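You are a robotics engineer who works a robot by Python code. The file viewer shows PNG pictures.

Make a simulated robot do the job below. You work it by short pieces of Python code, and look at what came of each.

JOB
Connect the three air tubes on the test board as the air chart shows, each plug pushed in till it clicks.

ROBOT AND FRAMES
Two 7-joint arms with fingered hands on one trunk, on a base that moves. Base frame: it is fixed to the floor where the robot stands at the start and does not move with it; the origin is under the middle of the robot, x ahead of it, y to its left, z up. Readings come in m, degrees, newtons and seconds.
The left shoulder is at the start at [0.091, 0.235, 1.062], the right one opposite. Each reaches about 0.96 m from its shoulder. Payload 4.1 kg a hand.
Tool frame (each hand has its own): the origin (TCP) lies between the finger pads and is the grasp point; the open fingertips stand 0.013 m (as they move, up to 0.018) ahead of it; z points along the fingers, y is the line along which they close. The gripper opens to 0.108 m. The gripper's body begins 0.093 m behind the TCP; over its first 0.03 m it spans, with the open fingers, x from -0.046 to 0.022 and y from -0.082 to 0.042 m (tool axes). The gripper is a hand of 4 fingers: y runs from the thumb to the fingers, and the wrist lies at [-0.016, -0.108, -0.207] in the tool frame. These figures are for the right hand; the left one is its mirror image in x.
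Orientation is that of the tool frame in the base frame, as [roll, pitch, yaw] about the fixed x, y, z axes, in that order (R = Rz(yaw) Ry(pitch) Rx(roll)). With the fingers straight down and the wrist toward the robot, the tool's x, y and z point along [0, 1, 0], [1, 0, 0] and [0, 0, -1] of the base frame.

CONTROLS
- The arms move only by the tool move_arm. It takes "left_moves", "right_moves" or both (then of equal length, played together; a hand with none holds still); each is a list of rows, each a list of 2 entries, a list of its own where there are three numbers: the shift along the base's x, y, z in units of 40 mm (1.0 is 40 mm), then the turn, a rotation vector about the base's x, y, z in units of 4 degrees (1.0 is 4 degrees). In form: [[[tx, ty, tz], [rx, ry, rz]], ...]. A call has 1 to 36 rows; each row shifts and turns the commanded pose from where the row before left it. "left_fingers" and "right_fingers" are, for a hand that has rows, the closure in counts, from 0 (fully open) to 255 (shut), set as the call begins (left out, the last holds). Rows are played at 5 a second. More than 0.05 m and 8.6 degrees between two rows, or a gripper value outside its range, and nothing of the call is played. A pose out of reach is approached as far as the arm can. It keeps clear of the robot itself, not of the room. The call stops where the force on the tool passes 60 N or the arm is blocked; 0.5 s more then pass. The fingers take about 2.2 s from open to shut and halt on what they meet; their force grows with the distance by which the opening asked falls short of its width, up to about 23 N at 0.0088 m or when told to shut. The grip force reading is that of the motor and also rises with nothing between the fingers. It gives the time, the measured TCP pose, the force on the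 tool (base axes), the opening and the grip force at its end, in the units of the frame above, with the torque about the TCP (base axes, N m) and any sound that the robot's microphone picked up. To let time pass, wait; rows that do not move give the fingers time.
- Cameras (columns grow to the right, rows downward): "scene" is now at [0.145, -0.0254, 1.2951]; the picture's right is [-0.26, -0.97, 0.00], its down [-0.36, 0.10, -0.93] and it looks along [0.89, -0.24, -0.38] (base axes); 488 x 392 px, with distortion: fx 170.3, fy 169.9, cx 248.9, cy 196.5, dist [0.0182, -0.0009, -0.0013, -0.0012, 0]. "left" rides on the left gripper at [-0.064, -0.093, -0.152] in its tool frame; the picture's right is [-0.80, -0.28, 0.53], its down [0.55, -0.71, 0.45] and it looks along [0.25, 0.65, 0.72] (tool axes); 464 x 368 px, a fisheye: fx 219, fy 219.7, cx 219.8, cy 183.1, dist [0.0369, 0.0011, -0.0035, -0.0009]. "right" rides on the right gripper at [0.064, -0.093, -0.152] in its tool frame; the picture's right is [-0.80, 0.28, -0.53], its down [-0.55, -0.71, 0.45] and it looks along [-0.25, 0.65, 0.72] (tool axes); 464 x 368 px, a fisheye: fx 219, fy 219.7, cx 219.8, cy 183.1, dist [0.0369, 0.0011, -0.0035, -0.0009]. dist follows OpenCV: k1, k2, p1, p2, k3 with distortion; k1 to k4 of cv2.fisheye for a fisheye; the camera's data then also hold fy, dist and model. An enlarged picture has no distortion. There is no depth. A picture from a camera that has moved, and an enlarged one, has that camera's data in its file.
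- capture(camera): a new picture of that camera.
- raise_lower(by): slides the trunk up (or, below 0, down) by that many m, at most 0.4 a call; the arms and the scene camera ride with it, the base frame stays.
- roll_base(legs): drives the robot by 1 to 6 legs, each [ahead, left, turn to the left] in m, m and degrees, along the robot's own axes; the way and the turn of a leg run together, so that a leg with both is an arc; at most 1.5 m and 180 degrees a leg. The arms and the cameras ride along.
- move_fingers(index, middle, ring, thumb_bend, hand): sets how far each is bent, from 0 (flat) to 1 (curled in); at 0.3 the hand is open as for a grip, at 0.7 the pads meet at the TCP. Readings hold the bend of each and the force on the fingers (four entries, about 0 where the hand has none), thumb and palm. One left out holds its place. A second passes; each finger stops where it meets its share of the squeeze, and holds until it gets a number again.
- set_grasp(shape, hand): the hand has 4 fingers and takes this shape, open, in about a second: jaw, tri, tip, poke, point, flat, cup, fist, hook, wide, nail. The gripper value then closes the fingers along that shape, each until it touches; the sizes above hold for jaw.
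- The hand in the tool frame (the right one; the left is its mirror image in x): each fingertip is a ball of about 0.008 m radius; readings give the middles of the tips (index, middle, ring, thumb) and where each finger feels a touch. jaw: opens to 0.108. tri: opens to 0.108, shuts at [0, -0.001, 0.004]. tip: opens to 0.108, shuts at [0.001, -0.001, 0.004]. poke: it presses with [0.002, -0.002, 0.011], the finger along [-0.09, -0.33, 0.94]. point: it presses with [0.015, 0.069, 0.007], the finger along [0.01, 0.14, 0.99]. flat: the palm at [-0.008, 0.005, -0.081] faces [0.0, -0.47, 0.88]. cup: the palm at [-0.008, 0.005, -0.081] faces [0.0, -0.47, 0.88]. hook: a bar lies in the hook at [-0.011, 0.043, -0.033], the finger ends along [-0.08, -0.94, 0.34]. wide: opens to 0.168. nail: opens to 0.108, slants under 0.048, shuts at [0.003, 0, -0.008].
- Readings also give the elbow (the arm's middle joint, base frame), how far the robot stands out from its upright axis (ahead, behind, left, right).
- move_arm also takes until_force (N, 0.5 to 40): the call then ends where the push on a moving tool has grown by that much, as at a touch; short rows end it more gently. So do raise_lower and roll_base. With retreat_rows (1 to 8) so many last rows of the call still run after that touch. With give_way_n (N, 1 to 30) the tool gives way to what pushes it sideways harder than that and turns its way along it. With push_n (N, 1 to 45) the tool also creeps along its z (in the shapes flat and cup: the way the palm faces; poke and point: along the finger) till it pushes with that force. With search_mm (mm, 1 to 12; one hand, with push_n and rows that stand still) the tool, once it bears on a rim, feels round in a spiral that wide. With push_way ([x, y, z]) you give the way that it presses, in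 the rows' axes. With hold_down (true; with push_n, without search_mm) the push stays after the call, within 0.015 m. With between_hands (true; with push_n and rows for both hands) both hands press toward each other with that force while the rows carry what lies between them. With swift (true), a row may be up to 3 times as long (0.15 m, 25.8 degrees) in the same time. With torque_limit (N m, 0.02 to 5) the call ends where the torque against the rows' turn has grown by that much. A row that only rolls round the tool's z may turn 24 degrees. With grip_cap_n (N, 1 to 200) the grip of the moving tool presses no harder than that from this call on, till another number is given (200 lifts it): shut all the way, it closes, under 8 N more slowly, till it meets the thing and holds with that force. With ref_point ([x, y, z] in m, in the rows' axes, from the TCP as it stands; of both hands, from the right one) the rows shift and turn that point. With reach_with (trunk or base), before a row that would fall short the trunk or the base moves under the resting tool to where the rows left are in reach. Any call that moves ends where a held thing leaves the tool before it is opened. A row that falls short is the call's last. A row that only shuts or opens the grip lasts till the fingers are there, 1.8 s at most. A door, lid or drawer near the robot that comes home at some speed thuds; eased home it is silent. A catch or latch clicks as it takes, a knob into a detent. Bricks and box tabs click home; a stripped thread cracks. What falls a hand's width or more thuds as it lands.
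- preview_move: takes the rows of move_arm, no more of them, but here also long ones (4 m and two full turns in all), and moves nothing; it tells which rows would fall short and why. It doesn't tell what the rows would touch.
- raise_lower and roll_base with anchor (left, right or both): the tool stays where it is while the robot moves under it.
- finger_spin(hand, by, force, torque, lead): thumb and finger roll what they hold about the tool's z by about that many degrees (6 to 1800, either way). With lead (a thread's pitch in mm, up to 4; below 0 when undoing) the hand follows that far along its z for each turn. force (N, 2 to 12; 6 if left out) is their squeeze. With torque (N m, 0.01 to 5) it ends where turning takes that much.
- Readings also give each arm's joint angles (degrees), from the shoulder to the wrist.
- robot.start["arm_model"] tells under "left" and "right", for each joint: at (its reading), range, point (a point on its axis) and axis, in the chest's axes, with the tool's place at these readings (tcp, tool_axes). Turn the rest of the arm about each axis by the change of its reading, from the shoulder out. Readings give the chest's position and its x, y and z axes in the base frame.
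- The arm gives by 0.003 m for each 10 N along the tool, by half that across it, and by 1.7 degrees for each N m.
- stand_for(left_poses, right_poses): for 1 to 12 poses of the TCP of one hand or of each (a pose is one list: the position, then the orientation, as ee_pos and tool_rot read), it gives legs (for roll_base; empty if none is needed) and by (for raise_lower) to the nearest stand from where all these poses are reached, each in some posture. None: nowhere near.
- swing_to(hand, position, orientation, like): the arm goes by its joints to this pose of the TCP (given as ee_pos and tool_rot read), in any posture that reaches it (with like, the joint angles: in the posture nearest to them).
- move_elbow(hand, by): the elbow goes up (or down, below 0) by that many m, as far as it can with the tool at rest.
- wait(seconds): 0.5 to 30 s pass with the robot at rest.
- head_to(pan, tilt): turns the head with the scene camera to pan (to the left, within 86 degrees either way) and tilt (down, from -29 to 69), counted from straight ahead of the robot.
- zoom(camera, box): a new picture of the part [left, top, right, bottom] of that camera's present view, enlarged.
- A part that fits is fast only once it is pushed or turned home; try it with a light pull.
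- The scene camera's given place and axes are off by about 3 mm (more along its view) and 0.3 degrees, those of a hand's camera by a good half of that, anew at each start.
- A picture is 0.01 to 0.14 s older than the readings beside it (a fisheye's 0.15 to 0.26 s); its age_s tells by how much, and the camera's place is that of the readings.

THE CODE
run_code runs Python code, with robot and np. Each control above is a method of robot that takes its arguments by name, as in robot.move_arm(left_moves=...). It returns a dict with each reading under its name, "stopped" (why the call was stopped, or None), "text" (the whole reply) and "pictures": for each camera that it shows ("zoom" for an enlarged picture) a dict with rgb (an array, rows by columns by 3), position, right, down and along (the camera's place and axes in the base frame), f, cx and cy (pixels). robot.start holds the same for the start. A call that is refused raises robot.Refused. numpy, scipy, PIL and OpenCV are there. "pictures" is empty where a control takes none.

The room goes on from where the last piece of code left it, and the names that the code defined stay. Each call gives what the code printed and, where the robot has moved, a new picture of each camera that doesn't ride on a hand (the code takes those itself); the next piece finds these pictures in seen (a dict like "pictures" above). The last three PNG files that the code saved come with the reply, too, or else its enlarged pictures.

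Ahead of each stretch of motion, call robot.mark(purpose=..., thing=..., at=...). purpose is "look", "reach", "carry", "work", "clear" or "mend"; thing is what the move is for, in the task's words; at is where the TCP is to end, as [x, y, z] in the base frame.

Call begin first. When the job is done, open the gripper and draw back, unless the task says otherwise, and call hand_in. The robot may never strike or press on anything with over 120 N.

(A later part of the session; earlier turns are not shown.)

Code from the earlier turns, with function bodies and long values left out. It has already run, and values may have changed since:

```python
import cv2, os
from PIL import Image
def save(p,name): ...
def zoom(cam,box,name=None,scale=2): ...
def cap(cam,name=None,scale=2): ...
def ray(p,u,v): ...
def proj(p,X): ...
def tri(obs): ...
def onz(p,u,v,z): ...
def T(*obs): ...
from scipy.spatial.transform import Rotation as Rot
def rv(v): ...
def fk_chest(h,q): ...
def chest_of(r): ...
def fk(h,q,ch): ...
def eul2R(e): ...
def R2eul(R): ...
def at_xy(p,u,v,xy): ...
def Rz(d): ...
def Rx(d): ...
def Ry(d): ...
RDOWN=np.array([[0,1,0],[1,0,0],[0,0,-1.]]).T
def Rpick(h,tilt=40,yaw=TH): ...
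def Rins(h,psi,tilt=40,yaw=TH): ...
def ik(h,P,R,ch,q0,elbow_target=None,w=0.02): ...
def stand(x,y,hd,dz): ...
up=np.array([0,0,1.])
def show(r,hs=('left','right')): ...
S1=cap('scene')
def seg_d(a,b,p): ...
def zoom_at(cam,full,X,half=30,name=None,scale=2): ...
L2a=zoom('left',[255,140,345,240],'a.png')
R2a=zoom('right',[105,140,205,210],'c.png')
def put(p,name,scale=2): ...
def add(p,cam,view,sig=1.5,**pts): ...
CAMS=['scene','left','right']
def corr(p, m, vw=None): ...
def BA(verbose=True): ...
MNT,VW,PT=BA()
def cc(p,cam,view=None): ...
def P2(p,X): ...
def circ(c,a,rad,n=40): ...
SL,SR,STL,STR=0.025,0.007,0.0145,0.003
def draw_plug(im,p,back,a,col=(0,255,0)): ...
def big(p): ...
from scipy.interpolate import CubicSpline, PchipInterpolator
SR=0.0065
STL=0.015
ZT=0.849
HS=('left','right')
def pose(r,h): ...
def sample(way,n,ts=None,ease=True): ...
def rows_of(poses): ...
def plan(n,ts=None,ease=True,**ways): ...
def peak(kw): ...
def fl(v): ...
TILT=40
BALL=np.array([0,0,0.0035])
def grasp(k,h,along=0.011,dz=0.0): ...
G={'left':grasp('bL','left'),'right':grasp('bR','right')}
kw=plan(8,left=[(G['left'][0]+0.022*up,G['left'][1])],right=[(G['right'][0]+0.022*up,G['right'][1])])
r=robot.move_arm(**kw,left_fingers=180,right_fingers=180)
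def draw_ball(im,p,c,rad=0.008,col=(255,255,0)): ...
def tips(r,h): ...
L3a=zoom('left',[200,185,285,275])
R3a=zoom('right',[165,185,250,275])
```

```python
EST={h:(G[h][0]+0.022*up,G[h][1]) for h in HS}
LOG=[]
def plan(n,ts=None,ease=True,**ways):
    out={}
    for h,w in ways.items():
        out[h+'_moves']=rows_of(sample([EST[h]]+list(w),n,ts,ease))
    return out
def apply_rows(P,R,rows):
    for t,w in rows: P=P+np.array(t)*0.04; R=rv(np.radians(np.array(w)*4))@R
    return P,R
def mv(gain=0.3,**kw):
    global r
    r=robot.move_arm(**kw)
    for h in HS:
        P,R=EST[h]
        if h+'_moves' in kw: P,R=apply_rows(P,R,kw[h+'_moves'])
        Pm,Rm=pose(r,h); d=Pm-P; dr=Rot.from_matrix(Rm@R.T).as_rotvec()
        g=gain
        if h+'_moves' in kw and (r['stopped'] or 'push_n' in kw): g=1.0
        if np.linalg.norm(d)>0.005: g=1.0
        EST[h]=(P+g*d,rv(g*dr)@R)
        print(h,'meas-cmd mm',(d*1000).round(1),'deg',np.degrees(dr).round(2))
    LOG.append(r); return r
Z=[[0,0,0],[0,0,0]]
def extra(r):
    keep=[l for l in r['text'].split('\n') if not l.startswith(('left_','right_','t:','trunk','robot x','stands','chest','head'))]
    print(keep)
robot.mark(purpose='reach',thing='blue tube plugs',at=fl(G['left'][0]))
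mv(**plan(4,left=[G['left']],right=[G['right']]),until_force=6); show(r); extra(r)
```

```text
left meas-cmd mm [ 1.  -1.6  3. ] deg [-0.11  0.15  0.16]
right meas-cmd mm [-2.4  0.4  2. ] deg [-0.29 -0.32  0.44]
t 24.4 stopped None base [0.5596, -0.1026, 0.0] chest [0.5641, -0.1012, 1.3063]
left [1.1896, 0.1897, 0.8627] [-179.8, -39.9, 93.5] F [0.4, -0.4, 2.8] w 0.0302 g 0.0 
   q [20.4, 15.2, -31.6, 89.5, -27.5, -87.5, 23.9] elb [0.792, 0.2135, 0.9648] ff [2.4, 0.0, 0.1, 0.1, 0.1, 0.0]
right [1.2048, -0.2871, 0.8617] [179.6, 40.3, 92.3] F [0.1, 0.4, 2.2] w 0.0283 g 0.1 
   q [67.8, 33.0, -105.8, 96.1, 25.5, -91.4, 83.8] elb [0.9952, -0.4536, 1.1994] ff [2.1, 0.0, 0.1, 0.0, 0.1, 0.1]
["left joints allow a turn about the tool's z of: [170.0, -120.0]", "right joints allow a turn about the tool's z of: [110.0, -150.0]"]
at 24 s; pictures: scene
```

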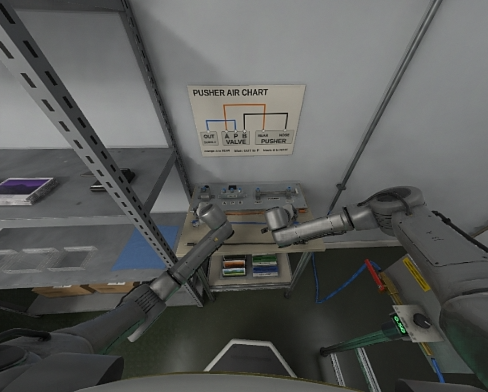

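```python
robot.mark(purpose='reach',thing='blue tube plugs',at=fl(G['left'][0]))
rows=[[[0,0,0.0005/0.04],[0,0,0]]]+[Z]*3
mv(left_moves=rows,right_moves=rows,left_fingers=255,right_fingers=255); show(r); extra(r)
for h in HS: print(r[h+'_fingertips'])
L4a=zoom('left',[190,180,285,275],'a.png'); R4a=zoom('right',[165,180,260,275],'b.png')
```

```text
left meas-cmd mm [ 1.6 -1.4  2.7] deg [ 0.03 -0.04  0.28]
right meas-cmd mm [-0.2  1.5  1.9] deg [-0.2  -0.22  0.31]
t 26.9 stopped None base [0.5596, -0.1026, 0.0] chest [0.5638, -0.1012, 1.3063]
left [1.1905, 0.1894, 0.8638] [180.0, -40.0, 93.8] F [1.4, 1.8, 6.0] w 0.0056 g 23.5 
   q [20.6, 15.2, -31.5, 89.5, -27.6, -87.6, 23.8] elb [0.7959, 0.2109, 0.9692] ff [24.7, 0.0, 0.0, 0.0, 20.8, 0.1]
right [1.2063, -0.2859, 0.8627] [179.6, 40.3, 92.3] F [1.5, -1.2, 3.3] w 0.0061 g 23.4 
   q [67.9, 33.1, -105.7, 96.1, 25.6, -91.4, 83.6] elb [0.9951, -0.452, 1.199] ff [20.7, 0.0, 0.0, 0.0, 21.0, 0.1]
["left joints allow a turn about the tool's z of: [170.0, -120.0]", "right joints allow a turn about the tool's z of: [110.0, -150.0]"]
[[-0.0018, 0.0094, 0.0049], [0.0087, -0.0027, -0.0636], [0.0273, -0.0052, -0.0696], [-0.0015, -0.0114, 0.0025]]
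[[0.0013, 0.0102, 0.0034], [-0.0084, -0.0017, -0.0622], [-0.0272, -0.0048, -0.0711], [0.0014, -0.0118, 0.0028]]
at 27 s; pictures: scene, a.png, b.png
```

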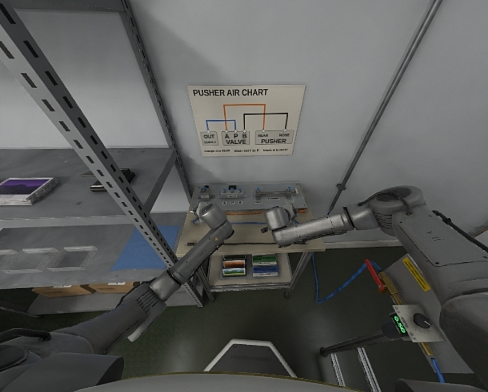

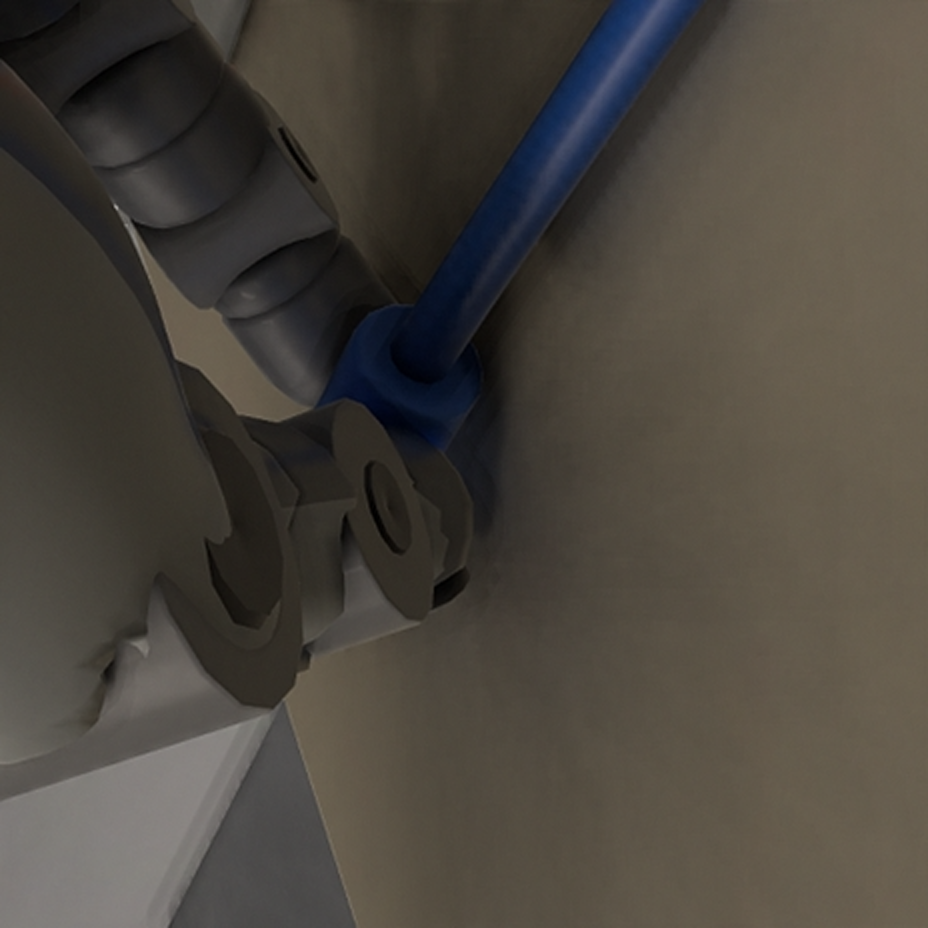

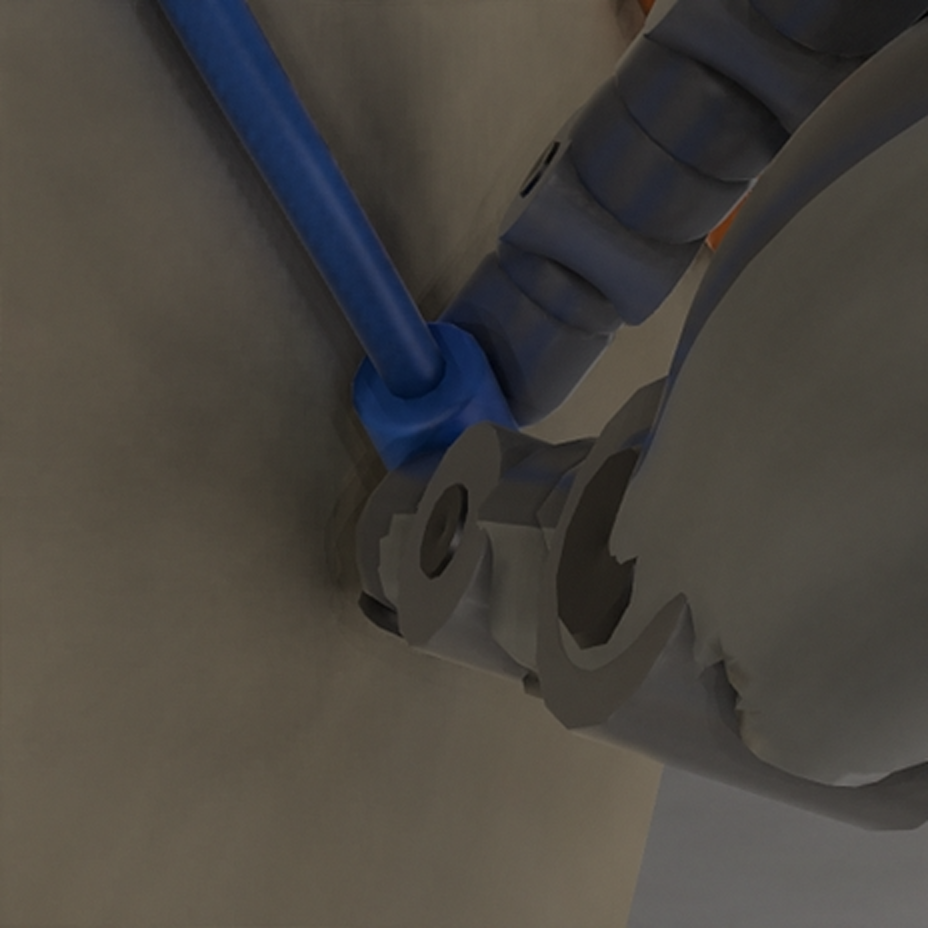

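```python
for p,h,k,nm,uv in [(L4a,'left','bL','a.png',(422,358)),(R4a,'right','bR','b.png',(412,372))]:
    im=big(p); q=cc(p,h); P,R=pose(r,h)
    a=PT[k+'t']-PT[k+'b']; a[2]=0; a/=np.linalg.norm(a)
    o,d=ray(q,(uv[0]-.5)/2,(uv[1]-.5)/2)
    ti,tt=tips(r,h); mid=(ti+tt)/2
    for al in (0.009,0.011,0.013):
        t=((mid-al*a-o)@a)/(d@a); b=o+t*d
        print(h,al,'back',b,'rel to the tips mid',(b-mid)*1000)
    t=((mid-0.011*a-o)@a)/(d@a); b=o+t*d
    draw_plug(im,q,b,a)
    for c in (ti,tt): draw_ball(im,q,c)
    Image.fromarray(im).save(nm)
    print([ (k2,v) for k2,v in r.items() if 'touch' in k2])
print(r['text'])
```

```text
left 0.009 back [1.1911 0.1815 0.855 ] rel to the tips mid [ 1.6429 -8.917  -4.8681]
left 0.011 back [1.1898 0.1795 0.8562] rel to the tips mid [  0.4151 -10.995   -3.6593]
left 0.013 back [1.1886 0.1774 0.8575] rel to the tips mid [ -0.8128 -13.0731  -2.4505]
[('left_touch', [[-0.0027, 0.0066, 0.0068], None, None, [-0.0025, -0.006, 0.0043]]), ('right_touch', [[0.0017, 0.0053, 0.0052], None, None, [0.0027, -0.007, 0.0037]])]
right 0.009 back [ 1.2069 -0.2779  0.8555] rel to the tips mid [ 1.3066  9.0546 -3.9908]
right 0.011 back [ 1.2054 -0.2759  0.8566] rel to the tips mid [-0.1333 11.0026 -2.82  ]
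right 0.013 back [ 1.204  -0.274   0.8578] rel to the tips mid [-1.5733 12.9506 -1.6492]
[('left_touch', [[-0.0027, 0.0066, 0.0068], None, None, [-0.0025, -0.006, 0.0043]]), ('right_touch', [[0.0017, 0.0053, 0.0052], None, None, [0.0027, -0.007, 0.0037]])]
t: 26.9
left_ee_pos: [1.1905, 0.1894, 0.8638]
left_tool_rot: [180.0, -40.0, 93.8]
left_wrist_force: [1.4, 1.8, 6.0]
left_mean force: [1.31, 1.61, 5.95]
left_ft_torque: [0.07, -0.03, 0.01]
left_gripper_width: 0.0056
left_grip_force: 23.5
left_shape: tip
left_bend: [0.67, 1.0, 1.0, 0.67]
left_finger forces: [24.7, 0.0, 0.0, 0.0, 20.8, 0.1]
left_fingertips: [[-0.0018, 0.0094, 0.0049], [0.0087, -0.0027, -0.0636], [0.0273, -0.0052, -0.0696], [-0.0015, -0.0114, 0.0025]]
left_touch: [[-0.0027, 0.0066, 0.0068], -, -, [-0.0025, -0.006, 0.0043]]
left_joint angles: [20.6, 15.2, -31.5, 89.5, -27.6, -87.6, 23.8]
left_elbow: [0.7959, 0.2109, 0.9692]
right_ee_pos: [1.2063, -0.2859, 0.8627]
right_tool_rot: [179.6, 40.3, 92.3]
right_wrist_force: [1.5, -1.2, 3.3]
right_mean force: [0.53, -0.96, 4.05]
right_ft_torque: [-0.05, -0.02, 0.02]
right_gripper_width: 0.0061
right_grip_force: 23.4
right_shape: tip
right_bend: [0.68, 1.0, 1.0, 0.67]
right_finger forces: [20.7, 0.0, 0.0, 0.0, 21.0, 0.1]
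right_fingertips: [[0.0013, 0.0102, 0.0034], [-0.0084, -0.0017, -0.0622], [-0.0272, -0.0048, -0.0711], [0.0014, -0.0118, 0.0028]]
right_touch: [[0.0017, 0.0053, 0.0052], -, -, [0.0027, -0.007, 0.0037]]
right_joint angles: [67.9, 33.1, -105.7, 96.1, 25.6, -91.4, 83.6]
right_elbow: [0.9951, -0.452, 1.199]
left joints allow a turn about the tool's z of: [170.0, -120.0]
right joints allow a turn about the tool's z of: [110.0, -150.0]
trunk travel left (down, up): [-0.814, 0.126]
robot x, y, heading: [0.5596, -0.1026, 0.0]
stands out: [0.691, 0.289, 0.392, 0.431]
chest position: [0.5638, -0.1012, 1.3063]
chest axes: [[1.0, 0.0016, -0.0033], [-0.0016, 1.0, 0.0], [0.0033, 0.0, 1.0]]
head pan, tilt: [3.1, 44.0]
at 27 s; pictures: a.png, b.png
```

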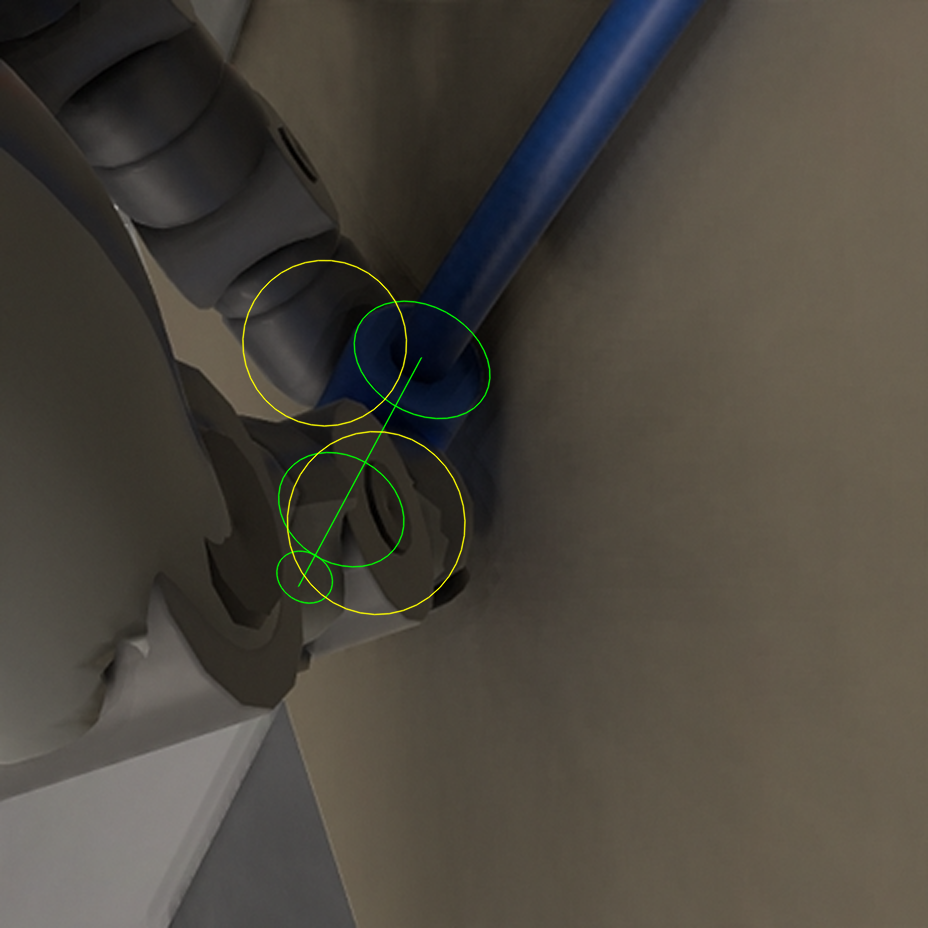

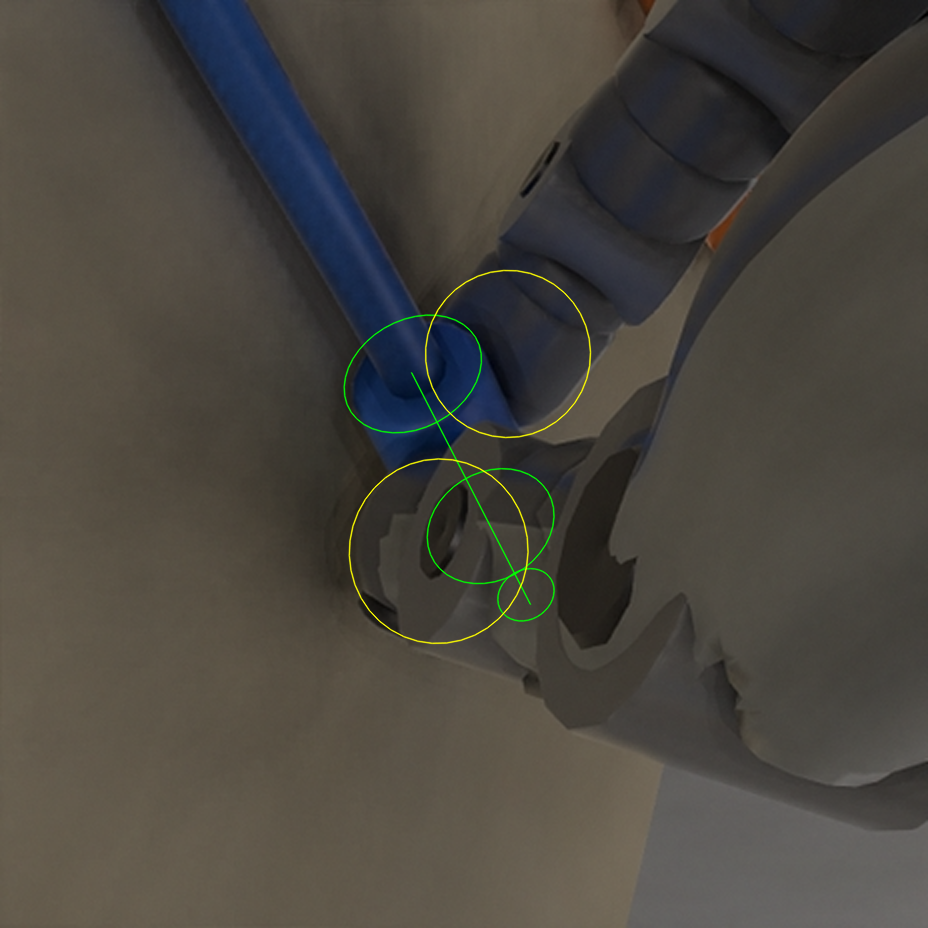

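```python
SG={'left':1,'right':-1}
def Rarch(h,yaw,th,psi):
    s=SG[h]; return Rz(yaw)@Rx(-s*th)@Ry(-psi)@Rx(s*TILT)@RDOWN
def segseg(a,b,c,d):
    return min(seg_d(c,d,a+(b-a)*t) for t in np.linspace(0,1,12))
def caps(h,q,ch):
    p,R,pts,axs=fk(h,q,ch); W=pts[5]; a6=axs[5]; s=-SG[h]
    return [('upper',pts[1],pts[3],0.07),('fore',pts[3],W+0.07*a6,0.048),('wrist',W-0.02*a6,W+0.09*a6,0.052),
            ('hand',W,p+R@np.array([-0.012*s,-0.02,-0.09]),0.045),('fing',p+R@np.array([0,0,-0.06]),p,0.025),('cam',p+R@np.array([0.064*s,-0.093,-0.152]),p+R@np.array([0.064*s,-0.093,-0.152]),0.025)]
OBST={'post':(np.array([1.02,0.285,0.5]),np.array([1.02,0.285,1.6]),0.018),'shelf':(np.array([1.02,0.285,1.07]),np.array([1.45,0.31,1.07]),0.02),
      'pole':(np.array([0.817,-0.579,0.5]),np.array([0.817,-0.579,1.11]),0.03),'plate':(np.array([0.73,-0.573,1.04]),np.array([0.97,-0.551,1.04]),0.01),
      'lever':(np.array([0.8,-0.5,0.96]),np.array([0.99,-0.489,0.95]),0.02),'edge':(np.array([1.02,0.23,0.84]),np.array([1.08,-0.4,0.84]),0.012)}
def check(paths,every=2):
    ch=chest_of(r); q={h:np.array(r[h+'_joint angles'],float) for h in HS}; n=len(next(iter(paths.values())))
    for i in range(1,n):
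        for h,ps in paths.items():
            q[h]=ik(h,ps[i][0],ps[i][1],ch,q[h])[0]
        if i%every and i!=n-1: continue
        C={h:caps(h,q[h],ch) for h in HS}
        arms=min((segseg(a[1],a[2],b[1],b[2]+1e-6)-a[3]-b[3],a[0],b[0]) for a in C['left'] for b in C['right'])
        env={h:min((segseg(a[1],a[2],o[0],o[1])-a[3]-o[2],a[0],k) for a in C[h] for k,o in OBST.items()) for h in HS}
        print(i,'arms %.3f %s-%s'%arms,'| L %.3f %s-%s'%env['left'],'| R %.3f %s-%s'%env['right'],np.round(q['left']),np.round(q['right']))
def arch_path(c1,yaw1,psiL,psiR,n=20,k1=0.985,zlead=0.03):
    PL,RL=EST['left']; PR,RR=EST['right']
    c0=(PL+PR)/2; d=PL-PR; yaw0=np.degrees(np.arctan2(-d[0],d[1])); L=np.hypot(d[0],d[1])-0.022
    s=np.linspace(0,1,n+1); s=0.25*s+0.75*(0.5-0.5*np.cos(np.pi*s)); out={h:[] for h in HS}
    for u in s:
        w=np.clip((u-0.06)/0.94,0,1); th=90*w; t=np.radians(max(th,1e-3))
        half=0.5*L*np.sin(t)/t*(1-(1-k1)*min(1,u*6))+0.011*np.cos(t)
        c=c0+(c1-c0)*np.array([w**1.5,w,0])
        zz=zlead*(1-np.exp(-u/0.1))/(1-np.exp(-10)); c[2]=c0[2]+zz+(c1[2]-c0[2]-zlead)*u
        yaw=yaw0+(yaw1-yaw0)*w
        for h,psi in (('left',psiL),('right',psiR)):
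            P0,R0=EST[h]; e=Rot.from_matrix(R0@Rarch(h,yaw0,0,0).T).as_rotvec()
            P=c+SG[h]*half*(Rz(yaw)@[0,1,0])+(P0[2]-c0[2])*(1-u)*up
            out[h].append((P,rv(e*(1-u))@Rarch(h,yaw,th,psi*w)))
    return out
paths=arch_path(np.array([1.31,0.0,0.99]),6,30,15,n=20)
check(paths)
kw={h+'_moves':rows_of(paths[h]) for h in HS}; print(peak(kw)); print(robot.preview_move(**kw)['text'])
print([paths[h][-1][0] for h in HS])
```

```text
2 arms 0.084 wrist-cam | L 0.074 wrist-edge | R 0.085 cam-edge [ 21.  15. -31.  91. -27. -89.  22.] [  69.   34. -105.   97.   26.  -92.   83.]
4 arms 0.099 wrist-cam | L 0.105 wrist-edge | R 0.113 fing-edge [ 20.  16. -28.  96. -24. -89.  22.] [  69.   37. -102.  101.   26.  -89.   85.]
6 arms 0.130 wrist-cam | L 0.083 hand-shelf | R 0.103 upper-pole [ 19.  15. -22. 101. -18. -86.  24.] [ 68.  42. -98. 105.  25. -82.  87.]
8 arms 0.169 wrist-cam | L 0.059 hand-shelf | R 0.088 upper-pole [ 18.  14. -16. 105. -12. -83.  27.] [ 66.  46. -93. 106.  24. -72.  91.]
10 arms 0.207 wrist-cam | L 0.035 wrist-post | R 0.072 upper-pole [ 18.  12.  -9. 107.  -5. -79.  31.] [ 63.  49. -88. 105.  24. -62.  95.]
12 arms 0.238 wrist-cam | L 0.019 wrist-shelf | R 0.057 upper-pole [ 18.  10.  -3. 107.   1. -75.  35.] [ 60.  49. -82. 102.  24. -51. 100.]
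14 arms 0.258 wrist-cam | L 0.006 wrist-shelf | R 0.044 upper-pole [ 20.   6.   2. 106.   5. -71.  40.] [ 57.  48. -77.  98.  24. -41. 104.]
16 arms 0.268 wrist-cam | L -0.002 wrist-shelf | R 0.036 upper-pole [ 21.   4.   6. 104.   8. -69.  45.] [ 54.  45. -72.  94.  24. -34. 107.]
18 arms 0.250 fing-fing | L -0.005 wrist-shelf | R 0.033 upper-pole [ 23.   1.   8. 102.   9. -67.  49.] [ 53.  42. -69.  90.  25. -29. 109.]
20 arms 0.236 fing-fing | L -0.005 wrist-shelf | R 0.033 upper-plate [ 23.   0.  10. 101.  10. -66.  51.] [ 52.  41. -68.  88.  26. -26. 110.]
{'left_moves': (np.float64(12.7), np.float64(7.2)), 'right_moves': (np.float64(17.1), np.float64(6.9))}
every row is in reach
left fingertips at the last pose, as now bent (base frame): [[1.307, 0.144, 0.987], [1.261, 0.184, 1.022], [1.249, 0.196, 1.013], [1.288, 0.133, 0.988]]
right fingertips at the last pose, as now bent (base frame): [[1.334, -0.139, 0.989], [1.314, -0.194, 1.024], [1.308, -0.211, 1.016], [1.312, -0.137, 0.989]]
[array([1.2951, 0.1421, 0.99  ]), array([ 1.3249, -0.1421,  0.99  ])]
at 27 s; pictures: scene
```

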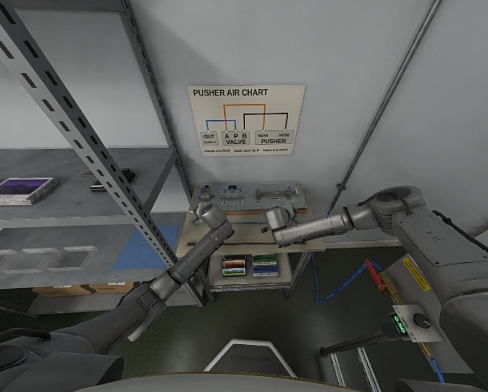

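```python
S4=cap('scene')
def draw_line(im,p,a,b,col=(255,0,0),n=30):
    pts=np.array([P2(p,a+(b-a)*t) for t in np.linspace(0,1,n)])
    cv2.polylines(im,[np.int32(pts*16)],False,col,1,cv2.LINE_AA,4)
put(S1,'a.png'); 
zs=zoom('scene',[110,120,210,240],'b.png')
im=big(S1)[330:520,200:360]; Image.fromarray(cv2.resize(im,None,fx=4,fy=4,interpolation=cv2.INTER_CUBIC)).save('a.png')
```

```text
at 27 s; pictures: b.png, a.png
```

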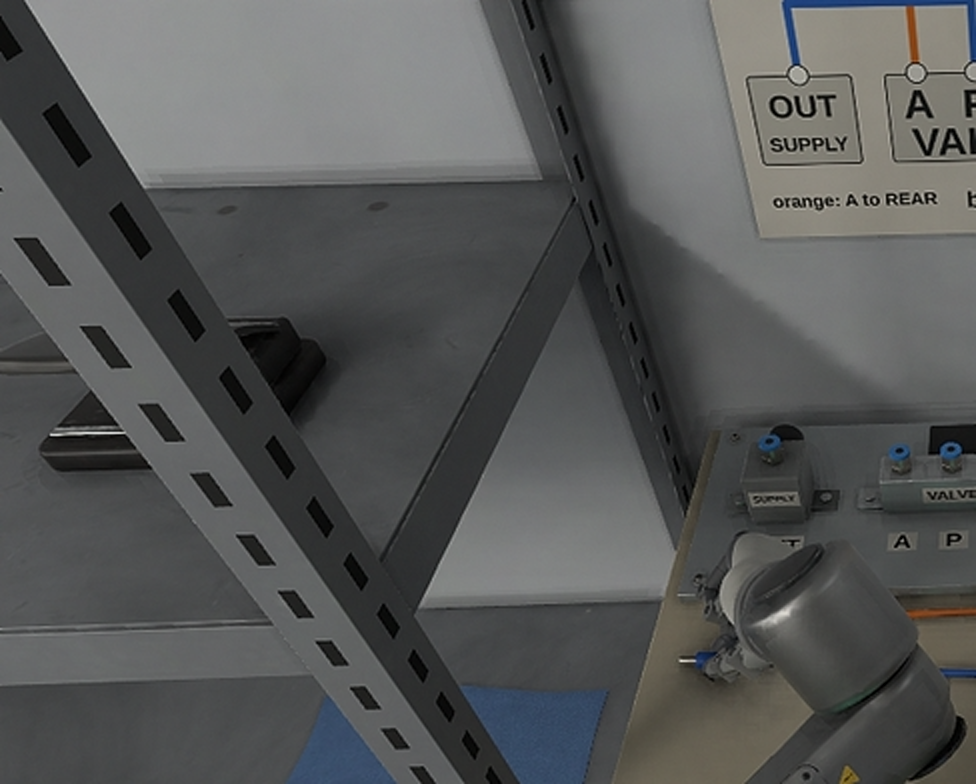

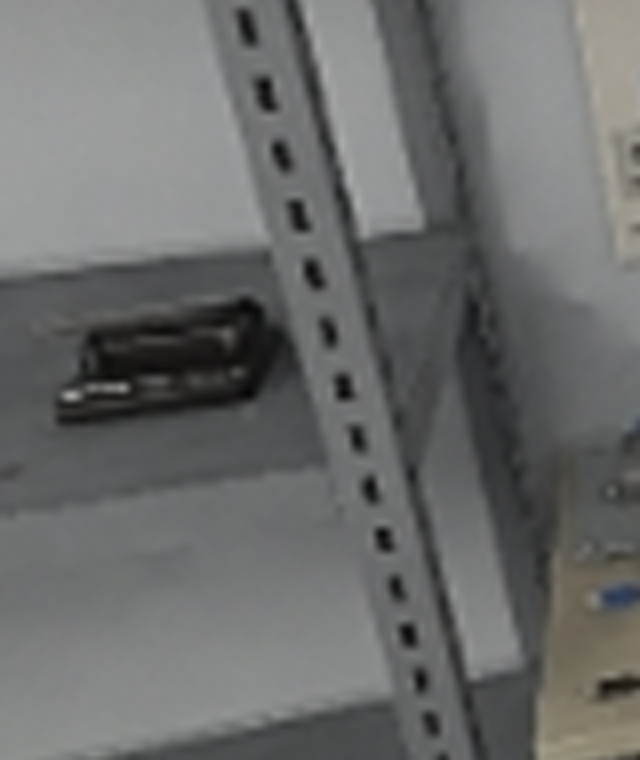

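```python
Xs,e=T((zs,541,180),(S1,200+424/4,330+231/4)); print(Xs,e)
for uv in [(573,200),(480,372),(383,558)]: print(onz(zs,uv[0]/2,uv[1]/2,Xs[2]))
print('front edge',onz(zs,140,311,Xs[2]))
for psiL,cy in [(45,-0.02)]:
    paths=arch_path(np.array([1.31,cy,0.99]),6,psiL,15,n=20)
    check(paths,4)
```

```text
[1.4559 0.3473 1.1002] [0.9 0.9]
[1.4254 0.3097 1.1002]
[1.2179 0.2897 1.1002]
[1.0639 0.2731 1.1002]
front edge [1.02   0.3023 1.1002]
4 arms 0.100 wrist-cam | L 0.102 wrist-edge | R 0.113 fing-edge [ 20.  16. -28.  96. -25. -88.  23.] [  69.   37. -102.  101.   26.  -89.   85.]
8 arms 0.168 wrist-cam | L 0.068 hand-shelf | R 0.086 upper-pole [ 16.  14. -18. 105. -17. -79.  31.] [ 66.  47. -93. 106.  24. -72.  91.]
12 arms 0.223 wrist-cam | L 0.041 wrist-post | R 0.054 upper-pole [ 16.   7.  -7. 107. -12. -69.  45.] [ 60.  51. -82. 102.  24. -50.  99.]
16 arms 0.233 wrist-cam | L 0.048 wrist-shelf | R 0.031 upper-pole [ 19.  -3.   1. 103. -12. -64.  59.] [ 54.  47. -73.  94.  25. -33. 106.]
20 arms 0.226 wrist-cam | L 0.060 wrist-shelf | R 0.027 upper-pole [ 22.  -7.   6. 100. -14. -62.  68.] [ 52.  43. -68.  88.  27. -25. 109.]
at 27 s; pictures: none, as the robot has not moved
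```

```python
OBST['shelf']=(np.array([1.02,0.289,1.08]),np.array([1.45,0.332,1.08]),0.02)
paths=arch_path(np.array([1.31,-0.01,0.99]),6,45,15,n=20)
ROWS={h:rows_of(paths[h]) for h in HS}
robot.mark(purpose='carry',thing='blue tube',at=fl(PT['OUT']+0.02*up))
mv(left_moves=ROWS['left'][:8],right_moves=ROWS['right'][:8]); show(r); extra(r)
for h in HS: print(r[h+'_touch'],r[h+'_ft_torque'])
S5=zoom('scene',[170,160,330,270],'a.png'); L5=cap('left','b.png'); R5=cap('right','c.png')
```

```text
left meas-cmd mm [ 1.   0.4 -1.5] deg [ 0.09 -0.06 -0.11]
right meas-cmd mm [-0.4  0.3 -0.7] deg [-0.26  0.37 -0.12]
t 29.2 stopped None base [0.5596, -0.1025, 0.0] chest [0.5639, -0.1003, 1.3084]
left [1.2061, 0.1888, 0.9248] [167.2, -10.4, 103.5] F [-0.3, 0.5, -0.2] w 0.0052 g 10.5 
   q [15.8, 14.5, -17.7, 105.9, -16.5, -79.0, 31.4] elb [0.7663, 0.2183, 0.9592] ff [9.4, 0.0, 0.2, 0.0, 9.8, 0.0]
right [1.2306, -0.2602, 0.9253] [176.0, 11.6, 90.3] F [0.8, -0.9, 0.7] w 0.0068 g 10.4 
   q [66.5, 46.7, -93.3, 106.9, 24.3, -72.8, 90.9] elb [0.9681, -0.5289, 1.234] ff [9.5, 0.1, 0.0, 0.0, 9.9, 0.0]
["left joints allow a turn about the tool's z of: [260.0, -170.0]", "right joints allow a turn about the tool's z of: [100.0, -60.0]"]
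[[-0.0022, 0.0042, 0.0067], None, None, [-0.0023, -0.0059, 0.0055]] [-0.01, -0.02, 0.0]
[[0.0015, 0.0053, 0.0056], None, None, [0.0019, -0.0076, 0.005]] [0.0, -0.02, 0.0]
at 31 s; pictures: scene, a.png, b.png, c.png
```

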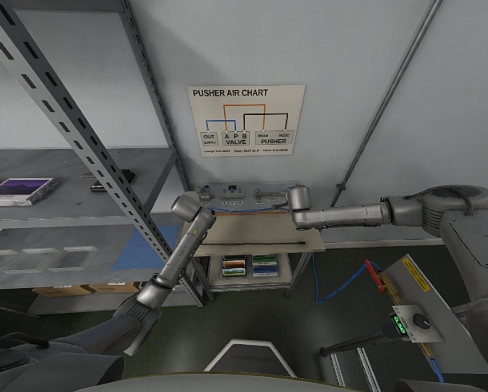

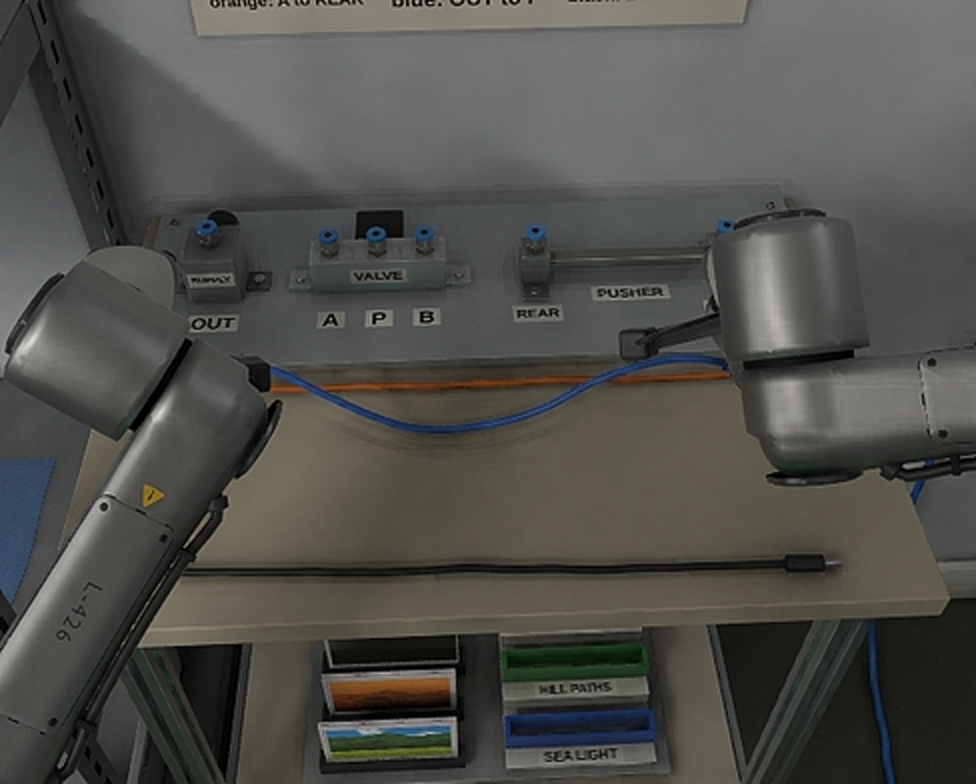

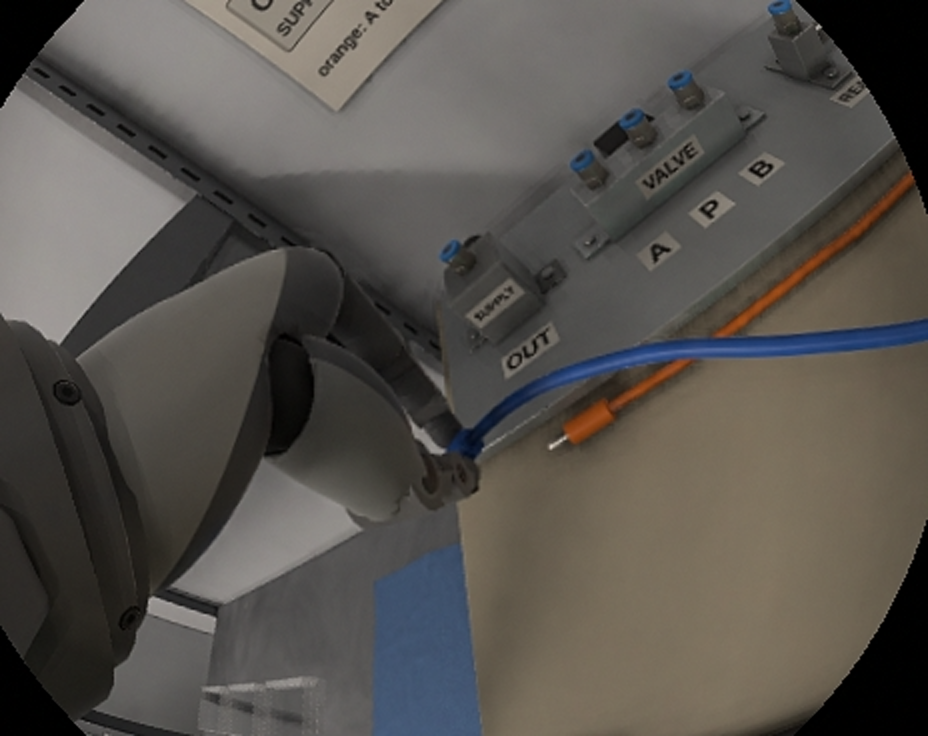

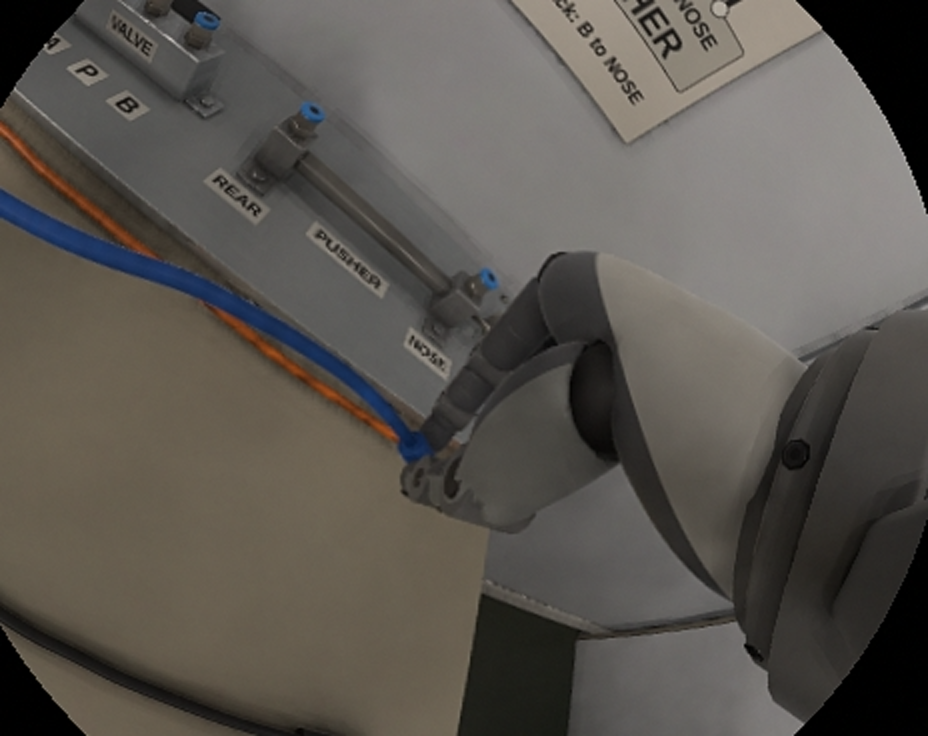

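```python
from scipy.optimize import minimize
def a_tool(h):
    s=SG[h]; return np.array([s*np.cos(np.radians(TILT)),0,np.sin(np.radians(TILT))])
CEN={'left':np.array([-0.003,0,0.006]),'right':np.array([0.0025,-0.001,0.005])}
AT={h:a_tool(h) for h in HS}
def plug_of(h,P,R): 
    a=R@AT[h]; c=P+R@CEN[h]; return c-0.011*a,a
N=32
def floor_h(x): 
    return ZT+0.004
def rod(X,bL,aL,bR,aR,L,Lg,wall=True,it=3000):
    l=L/N; ks=3e4
    def full(x): return np.vstack([bL+aL*l,bL,x.reshape(-1,3),bR,bR+aR*l])
    wts=np.ones(N+1); wts[0]=wts[-1]=2
    def f(x):
        Y=full(x*l); e=np.diff(Y,axis=0); n=np.linalg.norm(e,axis=1); t=e/n[:,None]
        dt=np.diff(t,axis=0); E=0.5*(wts[:,None]*dt**2).sum()
        gt=np.zeros_like(t); gt[1:]+=wts[:,None]*dt; gt[:-1]-=wts[:,None]*dt
        ge=(gt-(gt*t).sum(1)[:,None]*t)/n[:,None]
        st_=(n-l)/l; E+=0.5*30*(st_**2).sum(); ge+=30*st_[:,None]*t/l
        g=np.zeros_like(Y); g[1:]+=ge; g[:-1]-=ge
        w=l*l/Lg**3; E+=w*Y[:,2].sum(); g[:,2]+=w
        pen=np.minimum(Y[:,2]-(ZT+0.005),0); E+=0.5*5*(pen**2).sum()/l**2; g[:,2]+=5*pen/l**2
        pw=np.maximum(Y[:,0]-(1.478-0.1*Y[:,1]),0); E+=0.5*5*(pw**2).sum()/l**2; g[:,0]+=5*pw/l**2
        return E,(g[2:-2]*l).ravel()
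    s=minimize(f,X[1:-1].ravel()/l,jac=True,method='L-BFGS-B',options=dict(maxiter=it,ftol=1e-14,gtol=1e-7))
    return full(s.x*l)[1:-1]
bL,aL=plug_of('left',*pose(r,'left')); bR,aR=plug_of('right',*pose(r,'right'))
LT=0.464
X0=np.linspace(bL,bR,N+1); X0[:,2]-=0.05*np.sin(np.linspace(0,np.pi,N+1))**2
ims=[big(S5),big(L5),big(R5)]
sol={}
for Lg,col in [(0.05,(255,0,0)),(0.08,(0,255,0)),(0.12,(255,255,0))]:
    X=rod(X0,bL,aL,bR,aR,LT,Lg); sol[Lg]=X; print(Lg,X[:,2].min(),X[:,2].max())
    for im,p,c in zip(ims,(S5,L5,R5),CAMS):
        cv2.polylines(im,[np.int32(np.array([P2(cc(p,c),x) for x in X])*16)],False,col,1,cv2.LINE_AA,4)
for im,n in zip(ims,'abc'): Image.fromarray(im).save(n+'.png')
```

```text
0.05 0.8538519988365951 0.9269171836922301
0.08 0.8539146201689439 0.9295033751989746
0.12 0.8605418074756136 0.9329054238135887
at 31 s; pictures: a.png, b.png, c.png
```

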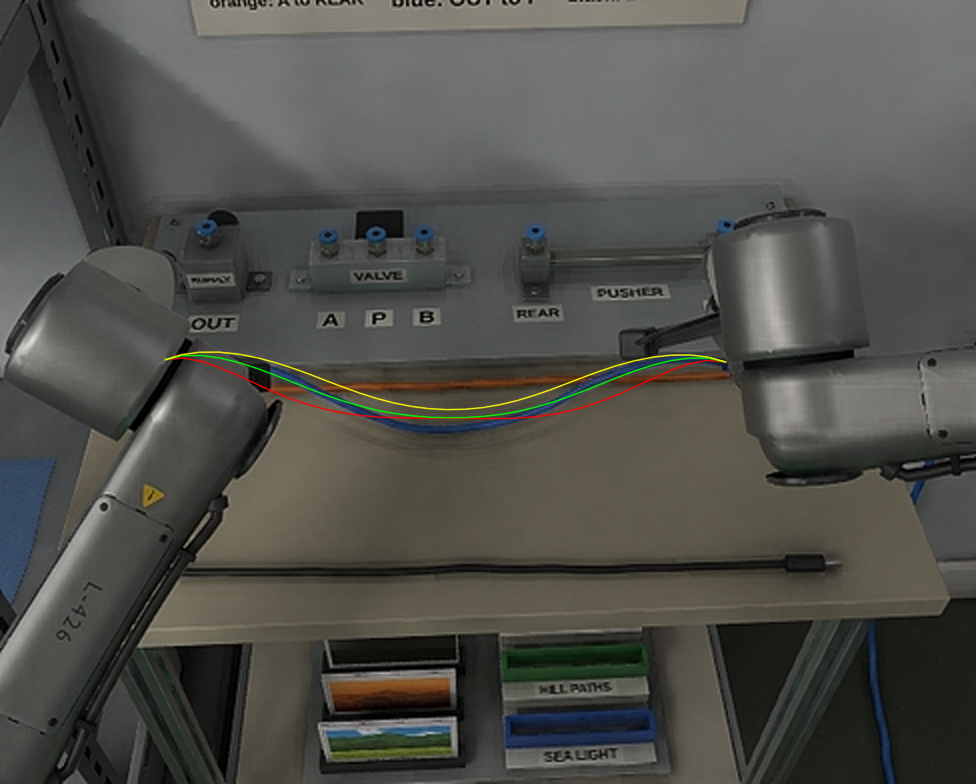

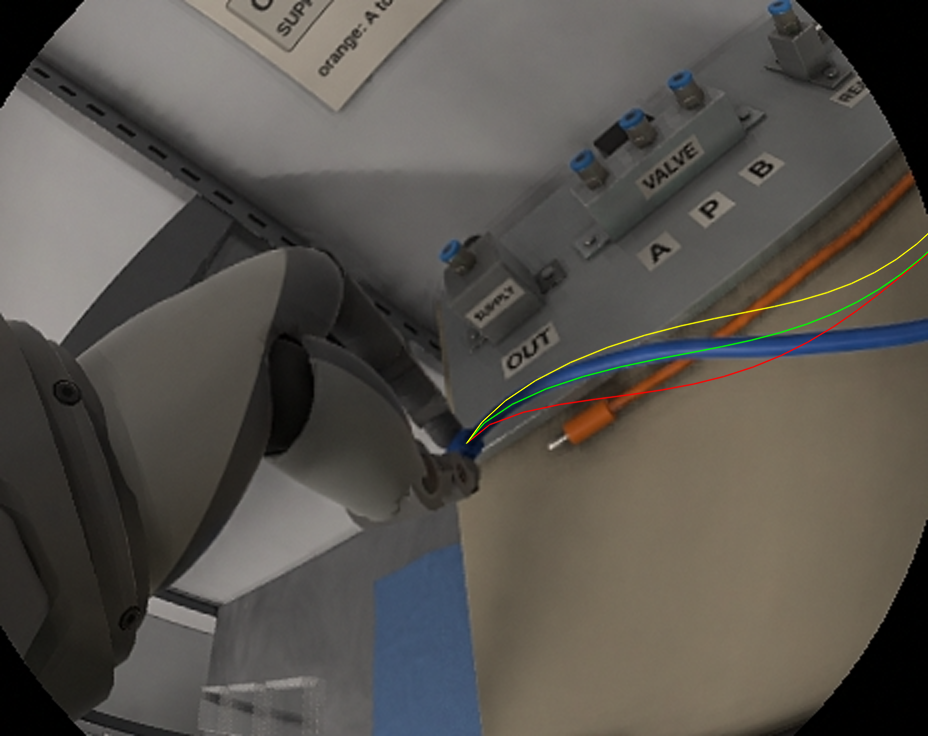

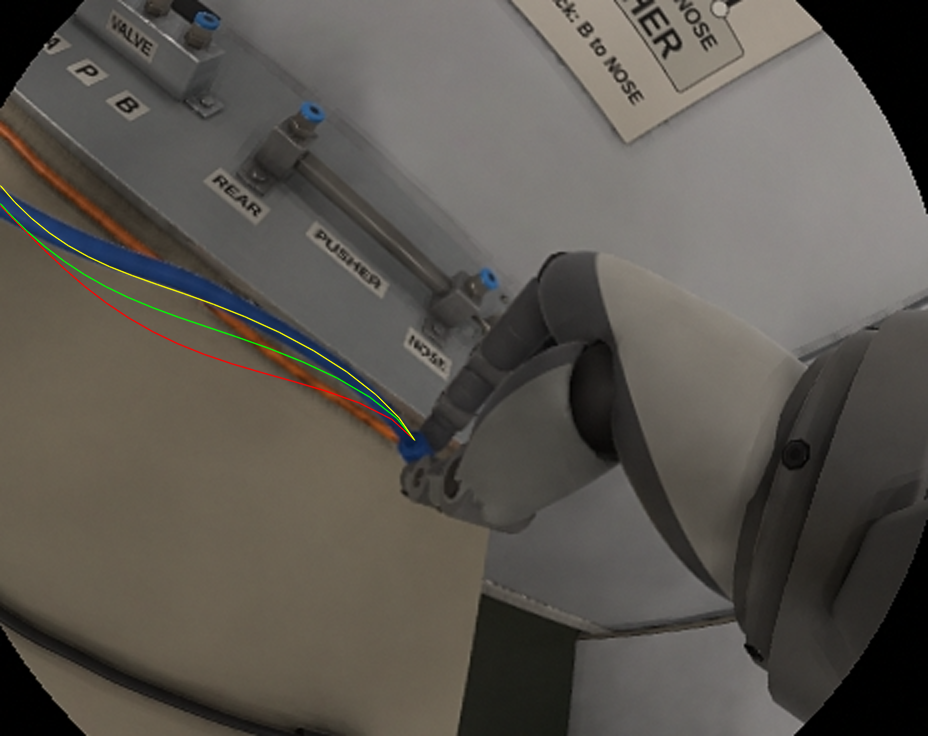

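```python
def cmask(p,col):
    hsv=cv2.cvtColor(big(p),cv2.COLOR_RGB2HSV)
    if col=='b': return ((hsv[...,0]>106)&(hsv[...,0]<120)&(hsv[...,1]>130)&(hsv[...,2]>35)).astype(np.uint8)
    if col=='o': return ((hsv[...,0]>5)&(hsv[...,0]<17)&(hsv[...,1]>150)&(hsv[...,2]>50)).astype(np.uint8)
def curve_cols(m,x0,x1,y0,y1,step):
    out=[]
    for x in range(x0,x1,step):
        ys=np.nonzero(m[y0:y1,x])[0]
        if len(ys)>1: out.append((x,np.median(ys)+y0))
    return np.array(out)
cS=curve_cols(cmask(S5,'b'),275,725,340,445,3)
qS=cc(S5,'scene'); pts3=[]
for p,c,cv_ in [(L5,'left',curve_cols(cmask(L5,'b'),560,926,300,400,45)),(R5,'right',curve_cols(cmask(R5,'b'),2,390,180,420,45))]:
    q=cc(p,c)
    for u,v in cv_:
        o,d=ray(q,(u-.5)/2,(v-.5)/2); ts=np.arange(0.08,0.35,0.0005)
        uv=np.array([P2(qS,o+t*d) for t in ts]); ok=(uv[:,0]>275)&(uv[:,0]<722)
        if not ok.any(): continue
        e=np.abs(np.interp(uv[:,0],cS[:,0],cS[:,1])-uv[:,1])+1e3*(~ok); i=e.argmin()
        if e[i]<1: pts3.append(o+ts[i]*d)
pts3=np.array(pts3); print(pts3[np.argsort(-pts3[:,1])]); print(bL,bR)
for Lg in (0.08,0.12): print(Lg,sol[Lg][::3])
```

```text
[[ 1.2215  0.0982  0.9011]
 [ 1.2277  0.082   0.8819]
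 [ 1.2502  0.0624  0.8323]
 [ 1.2391  0.0005  0.8139]
 [ 1.3406 -0.1825  0.7786]
 [ 1.2698 -0.2052  0.8769]
 [ 1.2444 -0.2235  0.9109]]
[1.2085 0.1776 0.9238] [ 1.2294 -0.2491  0.9251]
0.08 [[ 1.2085  0.1776  0.9238]
 [ 1.2114  0.1353  0.9252]
 [ 1.2137  0.0967  0.9054]
 [ 1.2155  0.0603  0.8816]
 [ 1.2173  0.0211  0.8629]
 [ 1.2191 -0.0214  0.8544]
 [ 1.2209 -0.0648  0.8562]
 [ 1.2226 -0.1063  0.8687]
 [ 1.2242 -0.1441  0.8901]
 [ 1.2259 -0.1805  0.914 ]
 [ 1.2279 -0.2208  0.9295]]
0.12 [[ 1.2085  0.1776  0.9238]
 [ 1.2119  0.1356  0.9315]
 [ 1.2153  0.0946  0.9182]
 [ 1.2182  0.0577  0.8955]
 [ 1.2205  0.0202  0.8737]
 [ 1.2223 -0.0213  0.8614]
 [ 1.2236 -0.0644  0.8642]
 [ 1.2245 -0.1044  0.8808]
 [ 1.2252 -0.1411  0.9042]
 [ 1.2263 -0.179   0.9252]
 [ 1.228  -0.2214  0.9329]]
at 31 s; pictures: none, as the robot has not moved
```

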